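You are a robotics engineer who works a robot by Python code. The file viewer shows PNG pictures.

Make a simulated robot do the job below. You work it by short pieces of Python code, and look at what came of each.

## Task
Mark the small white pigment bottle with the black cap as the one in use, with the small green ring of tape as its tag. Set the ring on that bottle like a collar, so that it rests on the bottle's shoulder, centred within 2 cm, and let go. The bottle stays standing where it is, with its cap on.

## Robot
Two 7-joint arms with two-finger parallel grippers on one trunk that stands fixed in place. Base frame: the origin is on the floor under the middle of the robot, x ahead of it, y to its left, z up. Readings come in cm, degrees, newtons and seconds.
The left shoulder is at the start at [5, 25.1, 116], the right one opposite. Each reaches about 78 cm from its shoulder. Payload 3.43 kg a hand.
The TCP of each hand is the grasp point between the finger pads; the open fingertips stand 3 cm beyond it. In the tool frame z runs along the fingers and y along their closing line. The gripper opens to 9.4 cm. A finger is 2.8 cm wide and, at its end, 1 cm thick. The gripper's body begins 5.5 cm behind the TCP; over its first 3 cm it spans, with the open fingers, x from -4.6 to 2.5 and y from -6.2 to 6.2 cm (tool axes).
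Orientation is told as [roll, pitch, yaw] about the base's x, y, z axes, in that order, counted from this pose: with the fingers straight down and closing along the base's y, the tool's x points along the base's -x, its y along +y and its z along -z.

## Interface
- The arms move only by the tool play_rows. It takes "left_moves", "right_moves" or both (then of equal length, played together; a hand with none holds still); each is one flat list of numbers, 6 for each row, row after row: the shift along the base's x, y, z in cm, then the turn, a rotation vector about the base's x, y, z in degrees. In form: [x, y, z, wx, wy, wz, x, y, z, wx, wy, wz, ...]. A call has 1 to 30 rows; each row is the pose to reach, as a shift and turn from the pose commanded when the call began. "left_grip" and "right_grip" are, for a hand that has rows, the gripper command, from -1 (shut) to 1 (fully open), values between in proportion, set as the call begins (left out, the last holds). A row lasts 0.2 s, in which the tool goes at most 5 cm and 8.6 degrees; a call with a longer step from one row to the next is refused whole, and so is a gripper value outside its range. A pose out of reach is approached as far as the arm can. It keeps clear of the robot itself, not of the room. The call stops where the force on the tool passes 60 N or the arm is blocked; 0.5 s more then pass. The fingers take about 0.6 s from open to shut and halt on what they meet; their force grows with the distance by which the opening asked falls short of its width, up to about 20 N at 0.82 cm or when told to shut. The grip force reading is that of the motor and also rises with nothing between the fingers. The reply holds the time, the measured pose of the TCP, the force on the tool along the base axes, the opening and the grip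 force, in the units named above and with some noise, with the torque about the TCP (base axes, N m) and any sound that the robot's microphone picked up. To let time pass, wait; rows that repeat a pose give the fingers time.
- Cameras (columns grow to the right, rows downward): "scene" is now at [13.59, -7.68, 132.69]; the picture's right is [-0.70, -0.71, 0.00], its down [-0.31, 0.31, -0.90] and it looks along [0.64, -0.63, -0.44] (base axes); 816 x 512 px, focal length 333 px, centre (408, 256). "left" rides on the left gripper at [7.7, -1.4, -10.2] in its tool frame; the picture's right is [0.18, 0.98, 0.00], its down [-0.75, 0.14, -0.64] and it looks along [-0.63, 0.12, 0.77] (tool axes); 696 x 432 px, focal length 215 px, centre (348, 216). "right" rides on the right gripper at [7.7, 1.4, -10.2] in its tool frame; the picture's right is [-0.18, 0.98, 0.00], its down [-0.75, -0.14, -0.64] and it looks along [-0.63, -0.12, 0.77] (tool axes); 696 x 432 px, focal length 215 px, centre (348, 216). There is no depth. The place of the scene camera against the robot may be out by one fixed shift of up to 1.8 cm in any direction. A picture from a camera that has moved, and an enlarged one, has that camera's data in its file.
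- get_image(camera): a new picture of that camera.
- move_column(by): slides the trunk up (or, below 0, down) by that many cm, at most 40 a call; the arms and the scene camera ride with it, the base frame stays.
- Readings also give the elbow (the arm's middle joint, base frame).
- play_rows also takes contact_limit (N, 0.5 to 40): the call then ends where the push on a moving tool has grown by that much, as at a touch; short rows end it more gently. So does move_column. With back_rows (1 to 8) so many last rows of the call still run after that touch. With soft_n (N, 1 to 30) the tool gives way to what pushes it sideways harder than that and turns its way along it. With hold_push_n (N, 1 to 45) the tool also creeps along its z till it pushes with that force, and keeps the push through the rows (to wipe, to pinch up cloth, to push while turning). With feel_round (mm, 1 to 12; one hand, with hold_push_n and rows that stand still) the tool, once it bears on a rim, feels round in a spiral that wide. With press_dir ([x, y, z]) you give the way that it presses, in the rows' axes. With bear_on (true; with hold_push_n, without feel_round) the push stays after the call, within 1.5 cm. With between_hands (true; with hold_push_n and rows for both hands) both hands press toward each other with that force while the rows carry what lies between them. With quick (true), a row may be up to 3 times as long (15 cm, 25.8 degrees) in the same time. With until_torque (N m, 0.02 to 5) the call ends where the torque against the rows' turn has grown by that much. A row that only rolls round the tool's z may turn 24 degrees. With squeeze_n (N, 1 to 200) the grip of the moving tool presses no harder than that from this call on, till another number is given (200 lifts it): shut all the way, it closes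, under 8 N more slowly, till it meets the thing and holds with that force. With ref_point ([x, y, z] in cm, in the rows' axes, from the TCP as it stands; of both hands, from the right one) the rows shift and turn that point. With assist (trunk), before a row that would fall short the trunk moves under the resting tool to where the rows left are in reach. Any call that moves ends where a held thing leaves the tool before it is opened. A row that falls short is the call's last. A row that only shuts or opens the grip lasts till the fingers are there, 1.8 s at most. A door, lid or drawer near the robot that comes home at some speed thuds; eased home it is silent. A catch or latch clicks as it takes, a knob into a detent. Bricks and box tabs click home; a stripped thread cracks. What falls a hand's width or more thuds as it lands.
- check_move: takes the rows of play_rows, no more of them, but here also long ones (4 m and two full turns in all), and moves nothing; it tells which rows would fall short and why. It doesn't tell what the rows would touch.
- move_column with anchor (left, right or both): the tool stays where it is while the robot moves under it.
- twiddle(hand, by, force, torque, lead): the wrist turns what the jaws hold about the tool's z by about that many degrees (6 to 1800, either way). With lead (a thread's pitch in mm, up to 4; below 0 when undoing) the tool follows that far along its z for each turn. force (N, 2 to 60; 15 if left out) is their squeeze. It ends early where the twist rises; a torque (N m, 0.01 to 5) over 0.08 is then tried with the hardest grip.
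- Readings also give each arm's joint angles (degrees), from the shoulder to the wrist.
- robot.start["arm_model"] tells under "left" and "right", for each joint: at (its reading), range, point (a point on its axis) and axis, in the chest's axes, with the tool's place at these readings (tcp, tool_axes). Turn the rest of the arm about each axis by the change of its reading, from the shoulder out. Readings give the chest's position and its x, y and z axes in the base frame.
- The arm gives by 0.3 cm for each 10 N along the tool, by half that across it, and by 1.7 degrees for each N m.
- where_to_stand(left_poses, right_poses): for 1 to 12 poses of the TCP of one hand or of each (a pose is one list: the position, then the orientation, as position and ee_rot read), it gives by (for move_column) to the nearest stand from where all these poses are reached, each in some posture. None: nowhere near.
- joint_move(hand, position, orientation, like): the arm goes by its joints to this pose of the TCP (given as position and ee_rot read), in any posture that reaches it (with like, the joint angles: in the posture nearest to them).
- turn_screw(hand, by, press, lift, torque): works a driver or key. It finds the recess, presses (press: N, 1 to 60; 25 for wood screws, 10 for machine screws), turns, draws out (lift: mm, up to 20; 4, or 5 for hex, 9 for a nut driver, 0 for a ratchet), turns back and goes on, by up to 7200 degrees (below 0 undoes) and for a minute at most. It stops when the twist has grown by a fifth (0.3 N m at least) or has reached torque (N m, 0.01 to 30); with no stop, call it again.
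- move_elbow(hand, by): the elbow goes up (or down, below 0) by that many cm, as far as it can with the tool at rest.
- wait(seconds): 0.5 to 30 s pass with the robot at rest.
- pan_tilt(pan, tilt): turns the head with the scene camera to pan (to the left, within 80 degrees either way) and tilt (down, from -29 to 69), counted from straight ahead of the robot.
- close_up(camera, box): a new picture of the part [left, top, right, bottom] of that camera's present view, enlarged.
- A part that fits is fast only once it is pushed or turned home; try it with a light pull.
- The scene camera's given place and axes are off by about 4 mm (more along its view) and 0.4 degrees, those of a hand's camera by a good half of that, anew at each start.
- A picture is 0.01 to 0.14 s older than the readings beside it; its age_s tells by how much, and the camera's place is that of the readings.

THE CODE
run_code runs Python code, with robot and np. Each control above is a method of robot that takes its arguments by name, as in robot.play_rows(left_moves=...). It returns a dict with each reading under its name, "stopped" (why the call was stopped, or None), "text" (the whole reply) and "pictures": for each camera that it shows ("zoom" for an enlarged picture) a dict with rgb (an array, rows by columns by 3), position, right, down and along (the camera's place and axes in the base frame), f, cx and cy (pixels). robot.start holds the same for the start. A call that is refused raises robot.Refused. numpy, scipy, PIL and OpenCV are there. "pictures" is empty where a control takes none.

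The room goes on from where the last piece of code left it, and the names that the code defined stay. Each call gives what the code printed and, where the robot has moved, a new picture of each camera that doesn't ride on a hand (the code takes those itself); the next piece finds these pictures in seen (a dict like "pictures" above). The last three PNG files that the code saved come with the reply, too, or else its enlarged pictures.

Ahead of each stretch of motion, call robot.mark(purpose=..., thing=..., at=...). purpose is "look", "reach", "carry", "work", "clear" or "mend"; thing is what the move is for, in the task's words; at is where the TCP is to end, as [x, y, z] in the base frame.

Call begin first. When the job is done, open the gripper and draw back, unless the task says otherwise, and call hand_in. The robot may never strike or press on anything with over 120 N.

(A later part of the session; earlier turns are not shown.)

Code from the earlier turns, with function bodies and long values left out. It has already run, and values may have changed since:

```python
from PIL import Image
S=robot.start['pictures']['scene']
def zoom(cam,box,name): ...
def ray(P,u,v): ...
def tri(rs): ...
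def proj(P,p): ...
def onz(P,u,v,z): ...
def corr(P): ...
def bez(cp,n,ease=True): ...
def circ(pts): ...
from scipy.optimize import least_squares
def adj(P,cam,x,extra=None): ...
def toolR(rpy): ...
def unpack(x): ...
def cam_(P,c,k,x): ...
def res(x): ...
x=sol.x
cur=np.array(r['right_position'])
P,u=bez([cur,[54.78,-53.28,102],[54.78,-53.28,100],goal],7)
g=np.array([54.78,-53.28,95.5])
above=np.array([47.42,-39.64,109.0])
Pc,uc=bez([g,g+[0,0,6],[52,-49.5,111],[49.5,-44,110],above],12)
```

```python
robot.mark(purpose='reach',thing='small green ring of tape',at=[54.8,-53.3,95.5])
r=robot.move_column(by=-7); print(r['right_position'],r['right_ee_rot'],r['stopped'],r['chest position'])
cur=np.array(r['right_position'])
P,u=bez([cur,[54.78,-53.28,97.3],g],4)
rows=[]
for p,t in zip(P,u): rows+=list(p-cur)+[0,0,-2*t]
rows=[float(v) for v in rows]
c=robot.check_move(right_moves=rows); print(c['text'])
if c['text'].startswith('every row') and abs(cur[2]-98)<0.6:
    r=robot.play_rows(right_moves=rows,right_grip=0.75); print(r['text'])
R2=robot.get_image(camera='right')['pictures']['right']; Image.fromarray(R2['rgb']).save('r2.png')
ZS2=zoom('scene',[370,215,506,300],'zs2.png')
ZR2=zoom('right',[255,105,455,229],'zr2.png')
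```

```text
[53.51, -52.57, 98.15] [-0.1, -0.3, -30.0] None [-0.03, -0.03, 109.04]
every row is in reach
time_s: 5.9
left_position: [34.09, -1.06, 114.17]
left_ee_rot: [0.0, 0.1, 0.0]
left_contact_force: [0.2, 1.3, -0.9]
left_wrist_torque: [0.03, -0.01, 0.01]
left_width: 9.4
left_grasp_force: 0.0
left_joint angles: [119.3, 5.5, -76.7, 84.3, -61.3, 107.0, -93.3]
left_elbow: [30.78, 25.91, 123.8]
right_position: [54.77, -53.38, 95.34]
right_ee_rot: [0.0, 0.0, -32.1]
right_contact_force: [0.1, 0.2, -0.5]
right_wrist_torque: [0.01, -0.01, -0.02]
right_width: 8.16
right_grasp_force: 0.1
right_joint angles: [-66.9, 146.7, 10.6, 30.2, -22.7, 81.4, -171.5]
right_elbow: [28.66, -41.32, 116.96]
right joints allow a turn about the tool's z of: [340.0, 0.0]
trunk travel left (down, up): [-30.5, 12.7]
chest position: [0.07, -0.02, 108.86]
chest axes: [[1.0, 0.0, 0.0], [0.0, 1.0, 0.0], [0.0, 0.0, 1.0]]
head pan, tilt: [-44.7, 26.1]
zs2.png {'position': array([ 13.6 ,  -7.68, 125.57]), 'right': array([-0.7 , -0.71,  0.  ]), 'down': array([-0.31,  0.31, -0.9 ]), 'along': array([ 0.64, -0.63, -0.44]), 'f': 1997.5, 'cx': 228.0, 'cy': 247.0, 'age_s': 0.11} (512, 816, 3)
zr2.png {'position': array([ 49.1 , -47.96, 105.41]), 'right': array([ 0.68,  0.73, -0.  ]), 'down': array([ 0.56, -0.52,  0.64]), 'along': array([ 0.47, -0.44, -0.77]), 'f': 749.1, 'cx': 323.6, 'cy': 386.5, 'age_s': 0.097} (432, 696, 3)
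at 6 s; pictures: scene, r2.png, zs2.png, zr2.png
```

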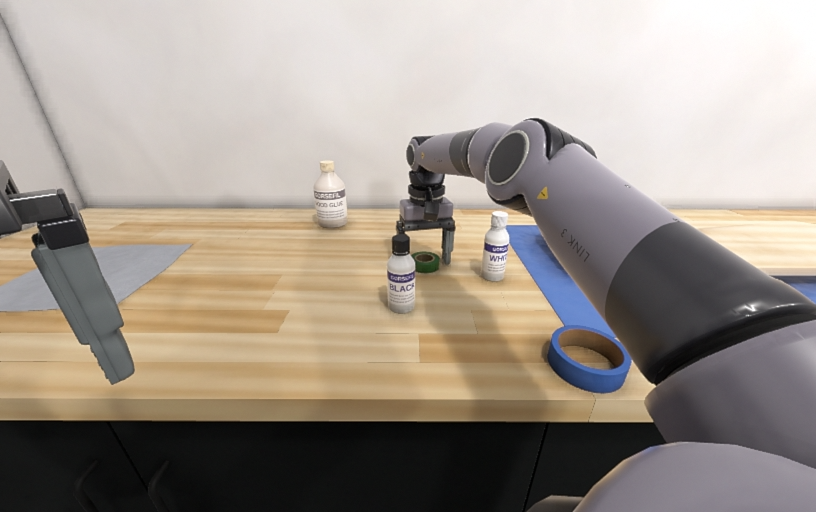

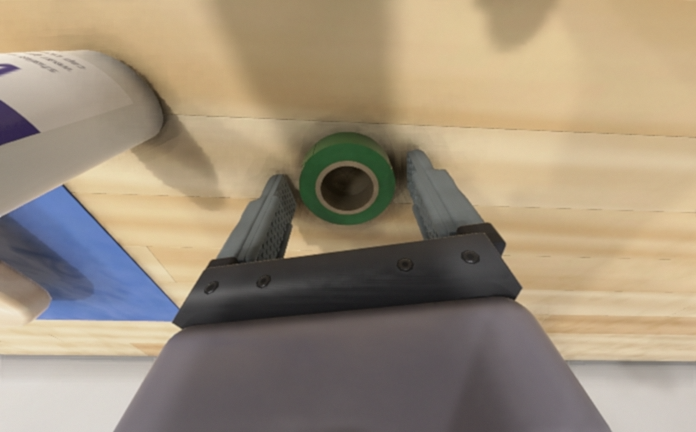

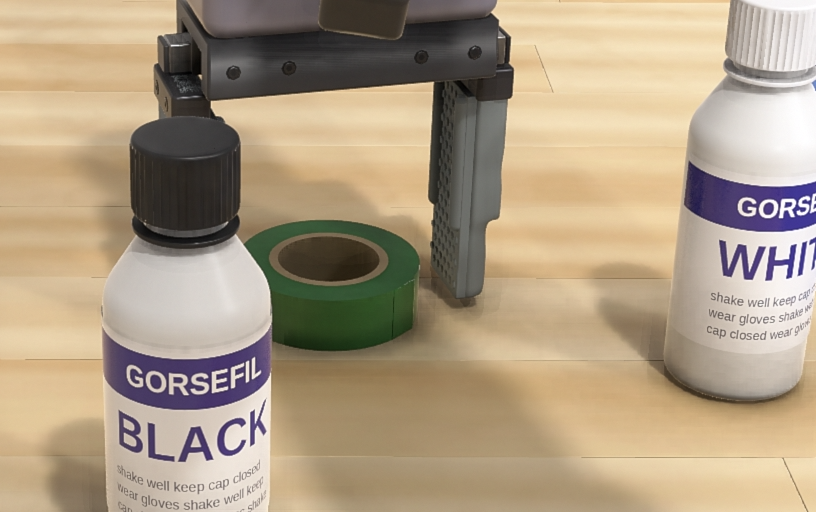

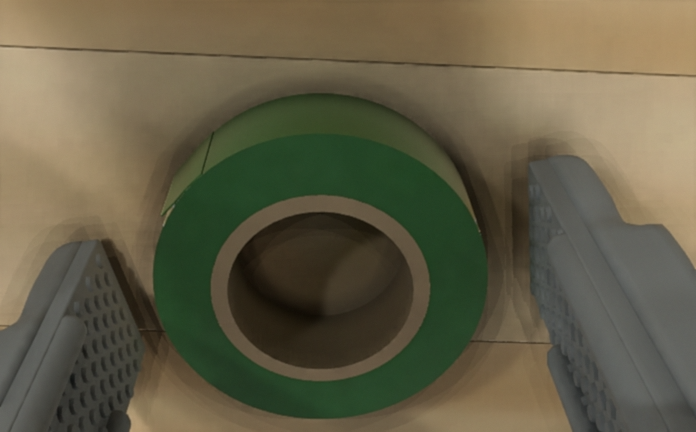

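```python
Q=adj(ZR2,'r',x)
inner2=[(228,290),(414,287),(322,212),(322,369)]; outer2=[(153,286),(487,280),(322,133),(322,418)]
for zt in (93.7,93.95,94.2): print(zt,circ([onz(Q,*q,zt) for q in inner2]),circ([onz(Q,*q,zt) for q in outer2]))
robot.mark(purpose='reach',thing='small green ring of tape',at=[54.8,-53.3,95.4])
r=robot.play_rows(right_moves=[0,0,0,0,0,0],right_grip=-1,squeeze_n=15); print(r['text'])
rg=r
ZR3=zoom('right',[255,105,455,229],'zr3.png')
```

```text
93.7 (array([ 54.78, -53.27]), 1.73) (array([ 54.75, -53.27]), 3.08)
93.95 (array([ 54.66, -53.16]), 1.69) (array([ 54.63, -53.16]), 3.02)
94.2 (array([ 54.54, -53.05]), 1.65) (array([ 54.51, -53.05]), 2.95)
time_s: 7.2
left_position: [34.19, -1.05, 114.22]
left_ee_rot: [0.0, 0.1, 0.0]
left_contact_force: [1.3, -0.2, -0.2]
left_mean force: [0.06, -0.11, -0.14]
left_wrist_torque: [-0.03, 0.03, -0.01]
left_width: 9.4
left_grasp_force: 0.0
left_joint angles: [119.2, 5.5, -76.7, 84.3, -61.3, 107.0, -93.3]
left_elbow: [30.78, 25.91, 123.8]
right_position: [54.76, -53.36, 95.36]
right_ee_rot: [0.0, 0.1, -32.1]
right_contact_force: [0.6, 0.6, 0.7]
right_mean force: [0.24, -0.13, 0.21]
right_wrist_torque: [-0.03, 0.03, 0.03]
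right_width: 5.99
right_grasp_force: 13.8
right_joint angles: [-66.9, 146.7, 10.8, 30.1, -22.8, 81.5, -171.5]
right_elbow: [28.66, -41.32, 116.96]
right joints allow a turn about the tool's z of: [340.0, 0.0]
trunk travel left (down, up): [-30.5, 12.7]
chest position: [0.07, -0.02, 108.86]
chest axes: [[1.0, 0.0, 0.0], [0.0, 1.0, 0.0], [0.0, 0.0, 1.0]]
head pan, tilt: [-44.7, 26.1]
zr3.png {'position': array([ 49.1 , -47.94, 105.45]), 'right': array([ 0.68,  0.73, -0.  ]), 'down': array([ 0.56, -0.52,  0.64]), 'along': array([ 0.47, -0.44, -0.77]), 'f': 749.1, 'cx': 323.6, 'cy': 386.5, 'age_s': 0.112} (432, 696, 3)
at 7 s; pictures: scene, zr3.png
```

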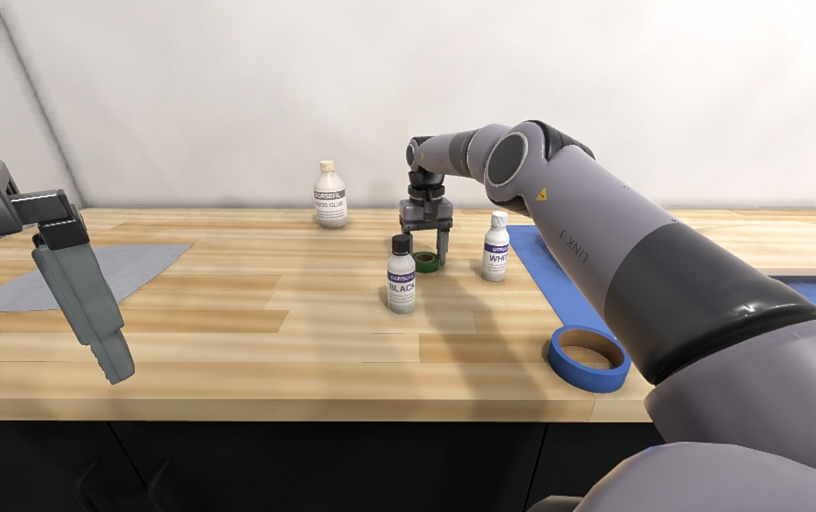

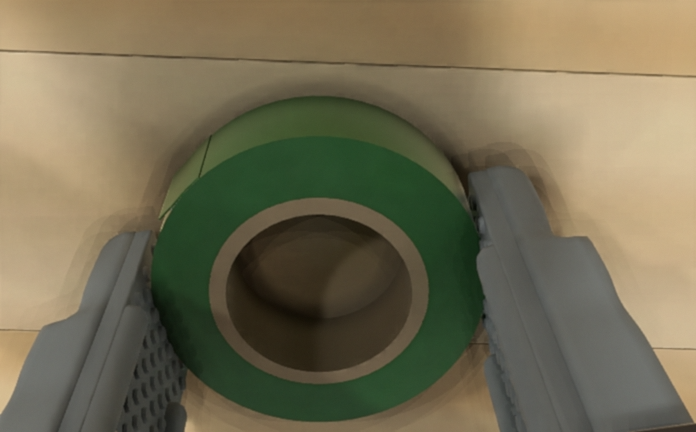

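```python
cur=np.array([54.765,-53.37,95.35])
above=np.array([47.42,-39.64,109.3])
Pc,uc=bez([cur,cur+[0,0,6],[52,-49.5,112],[49.5,-44,110.8],above],13)
print(np.c_[Pc,np.linalg.norm(Pc[:,:2]-above[:2],axis=1)])
rows=[]
for p,t in zip(Pc,uc): rows+=list(p-cur)+[0,0,0]
rows=[float(v) for v in rows]
c=robot.check_move(right_moves=rows); print(c['text'])
if c['text'].startswith('every row'):
    robot.mark(purpose='carry',thing='small green ring of tape',at=[47.4,-39.6,103.9])
    r=robot.play_rows(right_moves=rows); print(r['text'])
    R4=robot.get_image(camera='right')['pictures']['right']
    ZR4=zoom('right',[255,105,455,229],'zr4.png')
    ZS4=zoom('scene',[335,190,471,275],'zs4.png')
    L4=robot.get_image(camera='left')['pictures']['left']; Image.fromarray(L4['rgb']).save('l4.png')
```

```text
[[ 54.74 -53.34  96.29  15.53]
 [ 54.64 -53.19  97.7   15.35]
 [ 54.42 -52.86  99.47  14.95]
 [ 54.06 -52.3  101.49  14.29]
 [ 53.54 -51.48 103.62  13.33]
 [ 52.88 -50.36 105.73  12.03]
 [ 52.06 -48.92 107.62  10.37]
 [ 51.12 -47.16 109.08   8.38]
 [ 50.12 -45.22 109.91   6.2 ]
 [ 49.18 -43.33 110.1    4.09]
 [ 48.4  -41.7  109.9    2.28]
 [ 47.81 -40.45 109.57   0.9 ]
 [ 47.42 -39.64 109.3    0.  ]]
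every row is in reach
time_s: 10.2
left_position: [34.19, -1.04, 114.22]
left_ee_rot: [0.0, 0.1, 0.0]
left_contact_force: [-0.4, 0.1, -0.2]
left_wrist_torque: [-0.01, -0.01, 0.02]
left_width: 9.4
left_grasp_force: 0.0
left_joint angles: [119.0, 5.6, -76.8, 84.6, -61.4, 106.8, -93.2]
left_elbow: [30.49, 26.13, 123.88]
right_position: [47.29, -39.44, 109.06]
right_ee_rot: [0.0, 0.1, -32.2]
right_contact_force: [0.3, -0.6, -0.4]
right_wrist_torque: [-0.04, 0.01, -0.01]
right_width: 5.99
right_grasp_force: 13.7
right_joint angles: [-34.3, 136.5, 34.8, 76.0, -52.0, 90.7, -134.2]
right_elbow: [18.94, -44.77, 126.75]
right joints allow a turn about the tool's z of: [310.0, -40.0]
trunk travel left (down, up): [-30.5, 12.7]
chest position: [0.01, 0.08, 108.99]
chest axes: [[1.0, 0.0, 0.0], [0.0, 1.0, 0.0], [0.0, 0.0, 1.0]]
head pan, tilt: [-44.7, 26.1]
zr4.png {'position': array([ 41.51, -34.17, 119.32]), 'right': array([ 0.68,  0.73, -0.  ]), 'down': array([ 0.56, -0.52,  0.64]), 'along': array([ 0.47, -0.44, -0.77]), 'f': 749.1, 'cx': 323.6, 'cy': 386.5, 'age_s': 0.108} (432, 696, 3)
zs4.png {'position': array([ 13.59,  -7.68, 125.77]), 'right': array([-0.7 , -0.71,  0.  ]), 'down': array([-0.31,  0.31, -0.9 ]), 'along': array([ 0.64, -0.63, -0.44]), 'f': 1997.5, 'cx': 438.0, 'cy': 397.0, 'age_s': 0.121} (512, 816, 3)
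at 10 s; pictures: scene, zr4.png, zs4.png, l4.png
```

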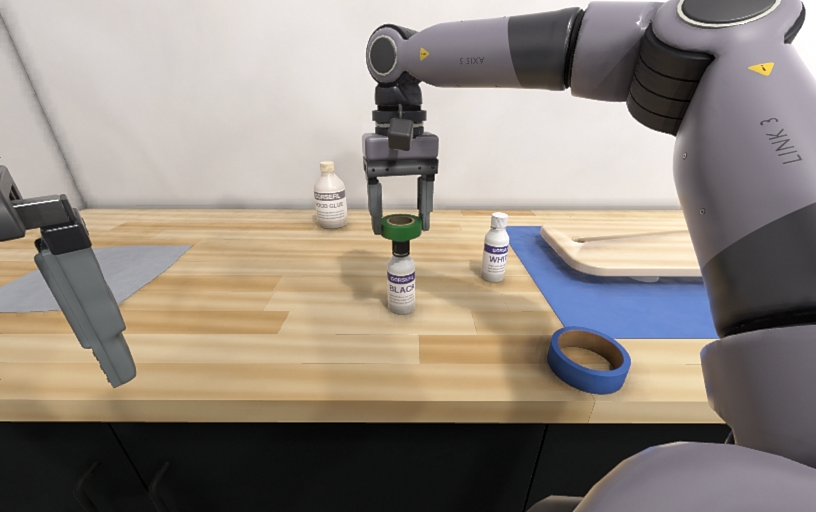

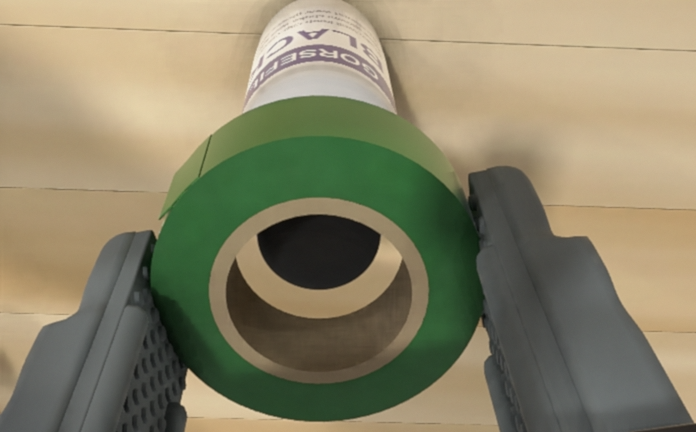

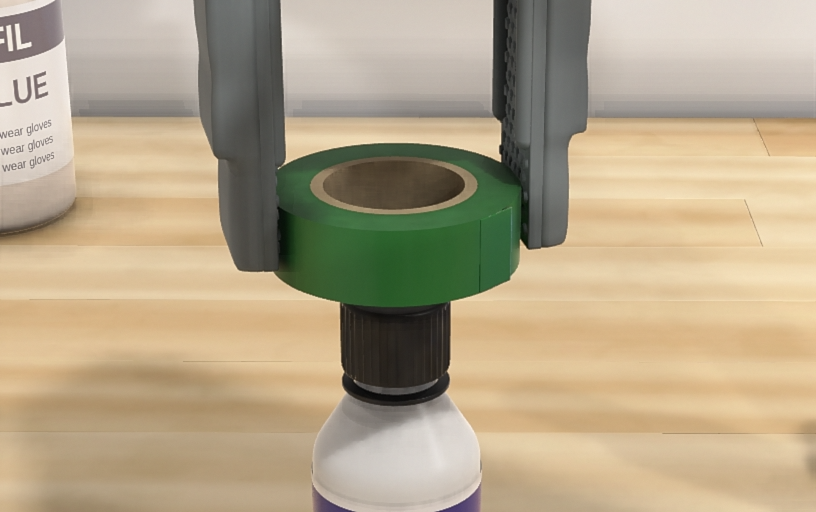

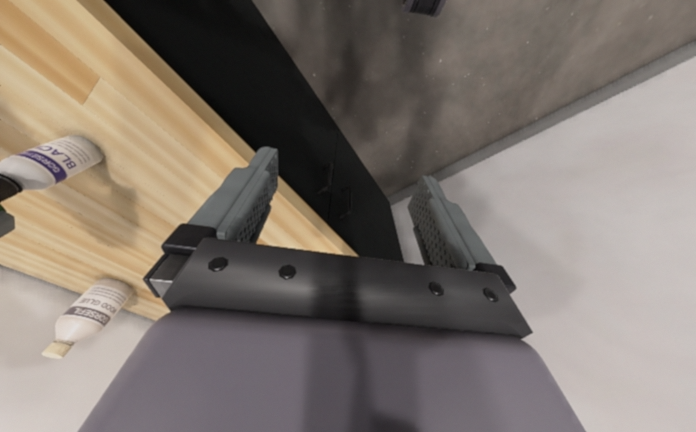

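```python
ZR5=zoom('right',[300,150,416,222],'zr5.png')
Qr=adj(ZR4,'r',x); Qs=adj(ZS4,'s',x)
ri_r=[(226,291),(412,289),(319,214),(319,371)]; ro_r=[(151,288),(319,136),(319,421)]; rk_r=[(209,291),(428,289),(319,197),(319,383)]
ri_s=[(323,185),(464,185),(393,160),(393,209)]; rk_s=[(310,185),(477,185),(393,156),(393,214)]
cap_r=[(257,234),(262,258),(281,278),(319,290),(355,279),(375,258),(381,234)]
def f_ring(p):
    o=[]
    for Q,pts,rr_ in ((Qr,ri_r,p[3]),(Qr,rk_r,p[4]),(Qs,ri_s,p[3]),(Qs,rk_s,p[4])):
        o+=[(np.linalg.norm(onz(Q,*q,p[2])-p[:3])-rr_) for q in pts]
    return o
s1=least_squares(f_ring,[47.3,-39.5,107.5,1.7,2.0]); print('ring',s1.x,np.array(s1.fun))
def f_cap(p):
    o=[(np.linalg.norm(onz(Qr,*q,p[2])-p[:3])-p[3]) for q in cap_r]
    o+=list((proj(Qs,p[:3])-[395.5,296])/40)
    o.append((p[3]-55*((p[:3]-Qs['position'])@Qs['along'])/Qs['f']))
    return o
s2=least_squares(f_cap,[47.3,-39.5,104.6,1.35]); print('cap',s2.x,np.array(s2.fun))
print('offset',s2.x[:3]-s1.x[:3])
```

```text
zr5.png {'position': array([ 41.51, -34.17, 119.32]), 'right': array([ 0.68,  0.73, -0.  ]), 'down': array([ 0.56, -0.52,  0.64]), 'along': array([ 0.47, -0.44, -0.77]), 'f': 1291.5, 'cx': 288.0, 'cy': 396.0, 'age_s': 0.108} (432, 696, 3)
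ring [ 47.15 -39.44 107.75   1.71   2.02] [ 0.04 -0.03  0.   -0.    0.04 -0.05  0.   -0.    0.03 -0.05  0.01  0.    0.04 -0.04  0.    0.02]
cap [ 47.44 -39.78 104.61   1.37] [ 0.    0.03  0.    0.01 -0.02 -0.01 -0.01  0.07 -0.   -0.01]
offset [ 0.29 -0.34 -3.14]
at 10 s; pictures: zr5.png
```

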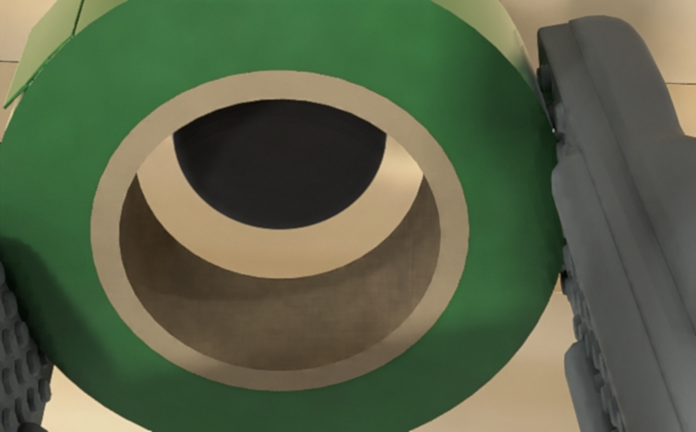

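```python
robot.mark(purpose='carry',thing='small green ring of tape',at=[47.55,-39.75,103.9])
r=robot.play_rows(right_moves=[0.17,-0.19,-0.4,0,0,0, 0.28,-0.32,-0.9,0,0,0]); print(r['right_position'],r['right_ee_rot'],r['right_contact_force'],r['stopped'])
ZR6=zoom('right',[255,105,455,229],'zr6.png')
ZS6=zoom('scene',[335,190,471,275],'zs6.png')
```

```text
[47.62, -39.8, 108.2] [0.0, 0.0, -32.1] [0.2, -1.0, -1.2] None
zr6.png {'position': array([ 42.  , -34.32, 118.45]), 'right': array([ 0.68,  0.73, -0.  ]), 'down': array([ 0.56, -0.52,  0.64]), 'along': array([ 0.47, -0.44, -0.77]), 'f': 749.1, 'cx': 323.6, 'cy': 386.5, 'age_s': 0.09} (432, 696, 3)
zs6.png {'position': array([ 13.6 ,  -7.68, 125.77]), 'right': array([-0.7 , -0.71,  0.  ]), 'down': array([-0.31,  0.31, -0.9 ]), 'along': array([ 0.64, -0.63, -0.44]), 'f': 1997.5, 'cx': 438.0, 'cy': 397.0, 'age_s': 0.103} (512, 816, 3)
at 11 s; pictures: scene, zr6.png, zs6.png
```

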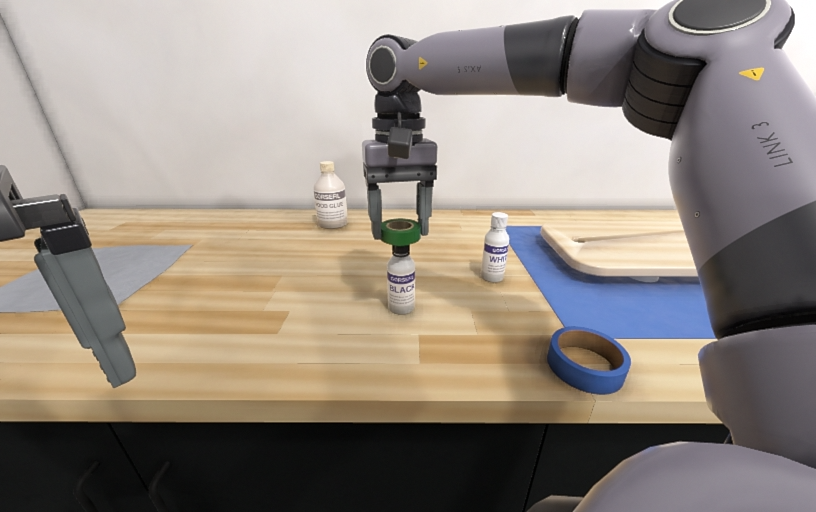

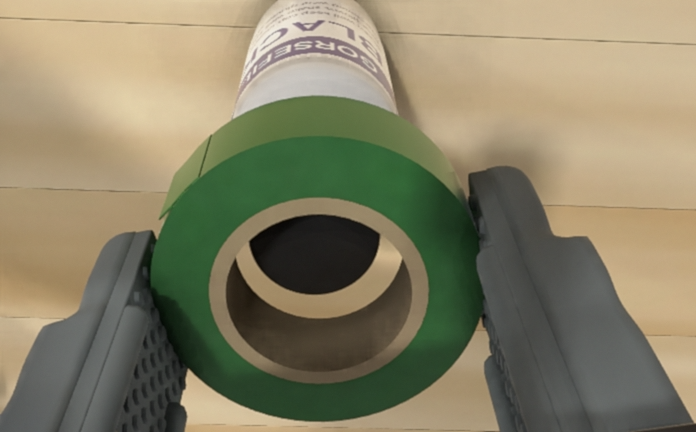

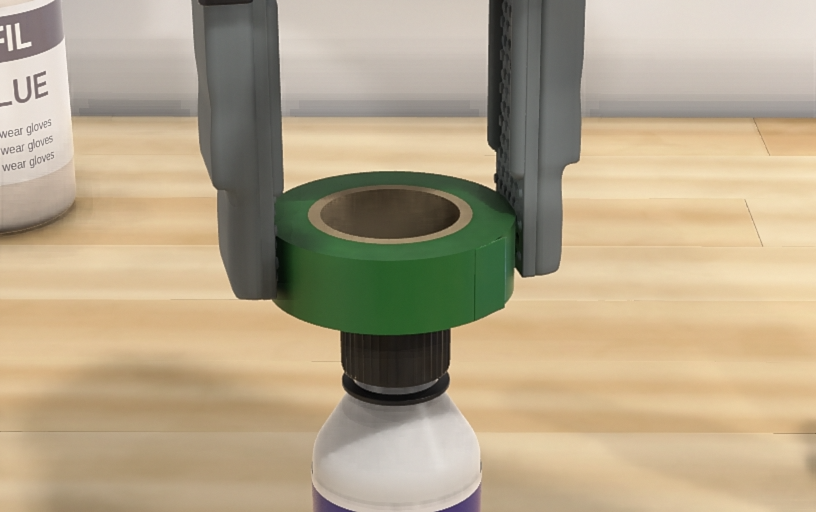

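```python
Qr=adj(ZR6,'r',x); Qs=adj(ZS6,'s',x)
ri_s=[(320,214),(460,214),(390,189),(390,239)]; rk_s=[(308,214),(473,214),(390,185),(390,244)]
cap_r=[(250,241),(257,264),(279,285),(315,295),(352,284),(373,262),(380,235)]
s1=least_squares(f_ring,[47.3,-39.5,107.5,1.7,2.0]); print('ring',s1.x)
s2=least_squares(f_cap,[47.3,-39.5,104.6,1.35]); print('cap',s2.x,np.array(s2.fun))
print('offset',s2.x[:3]-s1.x[:3])
# shoulder profile from silhouette
c=s2.x[:3]
for z in np.arange(99.5,102.6,0.25):
    print(z,proj(Qs,[c[0],c[1],z]).round(0), round(1.71*Qs['f']/((np.array([c[0],c[1],z])-Qs['position'])@Qs['along']),1))
```

```text
ring [ 47.64 -39.67 106.79   1.72   2.03]
cap [ 47.57 -39.72 104.58   1.36] [-0.03 -0.01 -0.01  0.01  0.    0.    0.01 -0.06  0.   -0.02]
offset [-0.07 -0.04 -2.21]
99.5 [395. 474.] 65.2
99.75 [395. 466.] 65.3
100.0 [395. 458.] 65.5
100.25 [395. 449.] 65.6
100.5 [395. 441.] 65.8
100.75 [395. 432.] 65.9
101.0 [395. 423.] 66.0
101.25 [395. 415.] 66.2
101.5 [394. 406.] 66.3
101.75 [394. 397.] 66.5
102.0 [394. 389.] 66.6
102.25 [394. 380.] 66.8
102.5 [394. 371.] 66.9
at 11 s; pictures: none, as the robot has not moved
```

```python
robot.mark(purpose='carry',thing='small green ring of tape',at=[47.55,-39.83,104.3])
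rows=[]
for dz in [0.45,0.95,1.45,1.95,2.45,2.9,3.25,3.5,3.7,3.85,4.0,4.15]:
    k=min(1,dz/0.45); rows+=[-0.06*k,-0.04*k,-dz,0,0,0]
r=robot.play_rows(right_moves=rows,contact_limit=2.5); print(r['text'])
ZR7=zoom('right',[255,105,455,229],'zr7.png')
ZS7=zoom('scene',[315,215,485,321],'zs7.png')
```

```text
time_s: 14.2
left_position: [34.18, -1.04, 114.22]
left_ee_rot: [-0.1, 0.1, 0.0]
left_contact_force: [0.6, -1.0, 0.8]
left_wrist_torque: [0.02, 0.02, -0.02]
left_width: 9.4
left_grasp_force: 0.0
left_joint angles: [119.0, 5.6, -76.8, 84.6, -61.4, 106.8, -93.2]
left_elbow: [30.49, 26.13, 123.88]
right_position: [47.69, -39.95, 104.44]
right_ee_rot: [0.0, 0.0, -32.1]
right_contact_force: [0.1, 0.0, -0.6]
right_wrist_torque: [0.0, 0.0, 0.02]
right_width: 5.99
right_grasp_force: 14.0
right_joint angles: [-37.5, 134.4, 33.1, 79.8, -54.1, 84.4, -133.3]
right_elbow: [19.21, -45.51, 125.39]
right joints allow a turn about the tool's z of: [310.0, -40.0]
trunk travel left (down, up): [-30.6, 12.6]
chest position: [0.01, 0.08, 108.98]
chest axes: [[1.0, 0.0, 0.0], [0.0, 1.0, -0.0001], [0.0, 0.0001, 1.0]]
head pan, tilt: [-44.7, 26.1]
stopped in row 12 (right hand): the force on the tool changed by as much as was asked; the commanded pose now lies on the row's line, as far along as the tool got
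zr7.png {'position': array([ 41.95, -34.54, 114.6 ]), 'right': array([ 0.68,  0.73, -0.  ]), 'down': array([ 0.57, -0.52,  0.64]), 'along': array([ 0.47, -0.43, -0.77]), 'f': 749.1, 'cx': 323.6, 'cy': 386.5, 'age_s': 0.107} (432, 696, 3)
zs7.png {'position': array([ 13.59,  -7.67, 125.77]), 'right': array([-0.7 , -0.71,  0.  ]), 'down': array([-0.31,  0.31, -0.9 ]), 'along': array([ 0.64, -0.63, -0.44]), 'f': 1598.0, 'cx': 446.4, 'cy': 198.4, 'age_s': 0.119} (512, 816, 3)
at 14 s; pictures: scene, zr7.png, zs7.png
```

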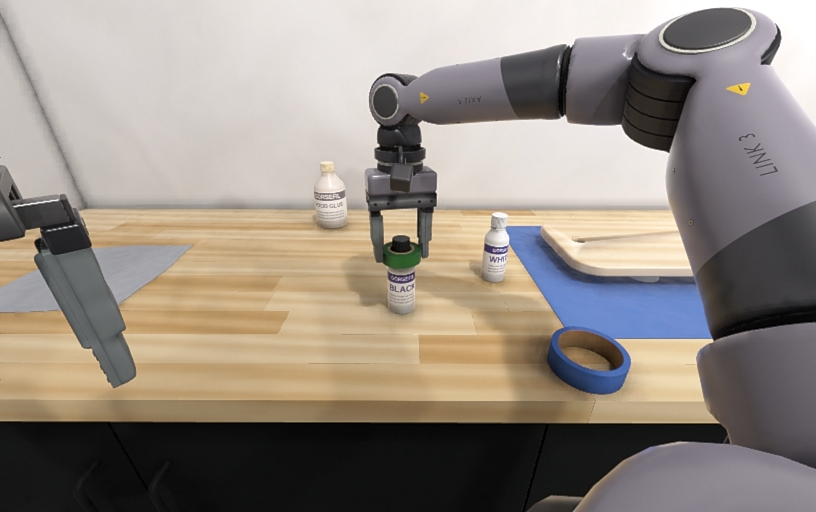

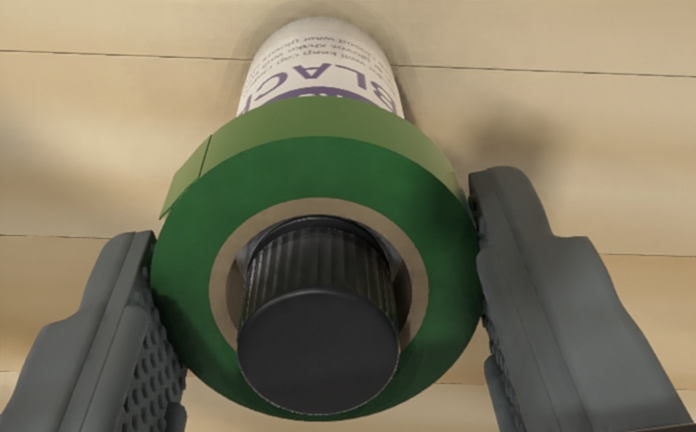

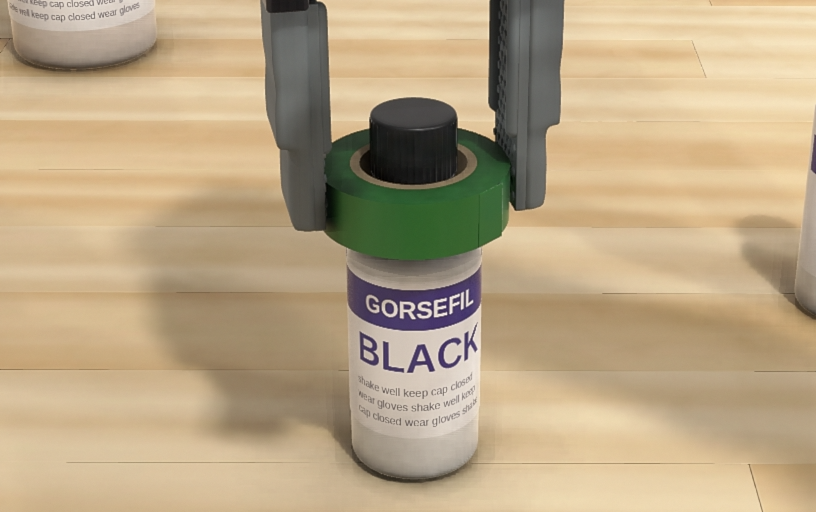

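```python
P,u=bez([[0,0,0],[0,0,8],[-1,0.7,12],[-5,3,14]],8)
rows=[]
for p in P: rows+=[float(v) for v in p]+[0,0,0]
c=robot.check_move(right_moves=rows); print(c['text'],P)
robot.mark(purpose='clear',thing='small green ring of tape',at=[42.7,-37.0,118.4])
r=robot.play_rows(right_moves=[0,0,0,0,0,0],right_grip=1); print(r['right_width'],r['stopped'],r['right_contact_force'])
if c['text'].startswith('every row') and r['right_width']>8.5:
    r=robot.play_rows(right_moves=rows); print(r['text'])
ZS8=zoom('scene',[315,215,485,321],'zs8.png')
R8=robot.get_image(camera='right')['pictures']['right']; Image.fromarray(R8['rgb']).save('r8.png')
```

```text
every row is in reach [[-0.01  0.01  1.16]
 [-0.06  0.04  3.06]
 [-0.24  0.16  5.45]
 [-0.66  0.43  8.05]
 [-1.5   0.94 10.49]
 [-2.77  1.7  12.37]
 [-4.1   2.48 13.48]
 [-5.    3.   14.  ]]
9.38 None [0.2, -0.1, -0.4]
time_s: 16.9
left_position: [34.18, -1.05, 114.22]
left_ee_rot: [0.0, 0.1, 0.0]
left_contact_force: [0.0, 0.4, 0.0]
left_wrist_torque: [-0.03, 0.03, -0.03]
left_width: 9.4
left_grasp_force: 0.0
left_joint angles: [119.0, 5.6, -76.8, 84.6, -61.4, 106.8, -93.2]
left_elbow: [30.49, 26.13, 123.88]
right_position: [42.54, -37.07, 118.37]
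right_ee_rot: [0.1, 0.0, -32.2]
right_contact_force: [0.2, 0.1, 1.2]
right_wrist_torque: [-0.03, 0.02, 0.0]
right_width: 9.38
right_grasp_force: 0.0
right_joint angles: [-22.7, 139.2, 36.5, 76.4, -47.0, 102.3, -131.0]
right_elbow: [15.5, -43.54, 129.67]
right joints allow a turn about the tool's z of: [310.0, -50.0]
trunk travel left (down, up): [-30.6, 12.6]
chest position: [-0.0, 0.08, 108.99]
chest axes: [[1.0, 0.0, 0.0001], [0.0, 1.0, 0.0], [-0.0001, 0.0, 1.0]]
head pan, tilt: [-44.7, 26.1]
zs8.png {'position': array([ 13.59,  -7.68, 125.77]), 'right': array([-0.7 , -0.71, -0.  ]), 'down': array([-0.31,  0.31, -0.9 ]), 'along': array([ 0.64, -0.63, -0.44]), 'f': 1598.0, 'cx': 446.4, 'cy': 198.4, 'age_s': 0.113} (512, 816, 3)
at 17 s; pictures: scene, zs8.png, r8.png
```

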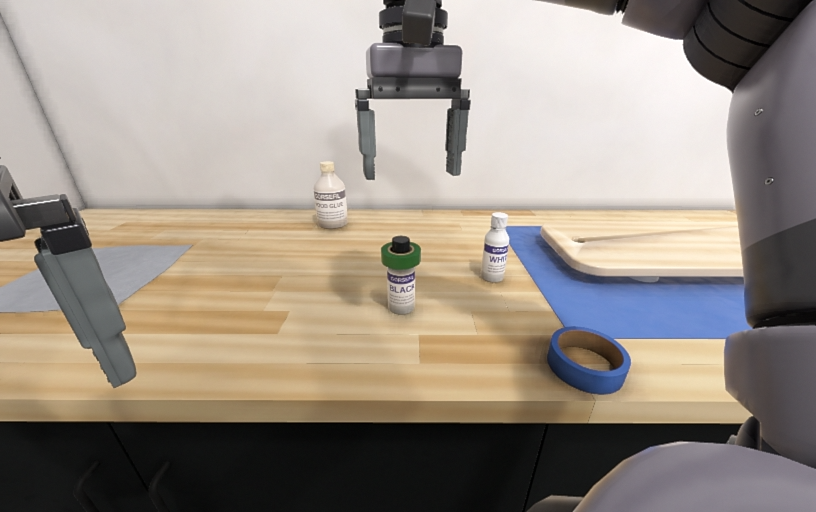

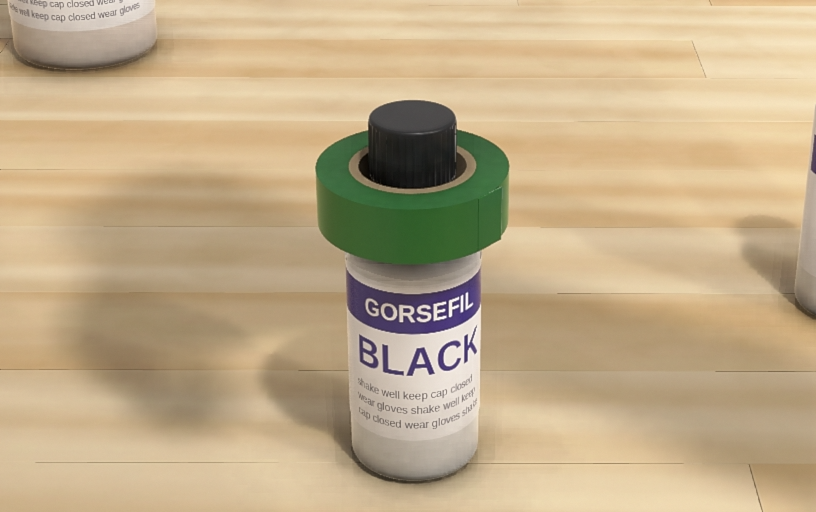

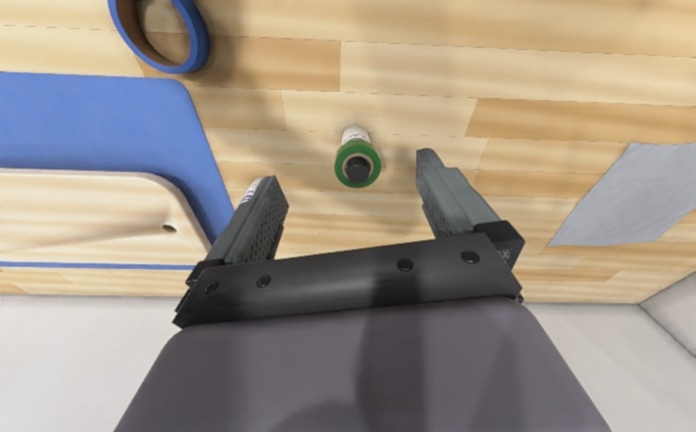

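Request:
hand_in()

```text
Handed in.
```

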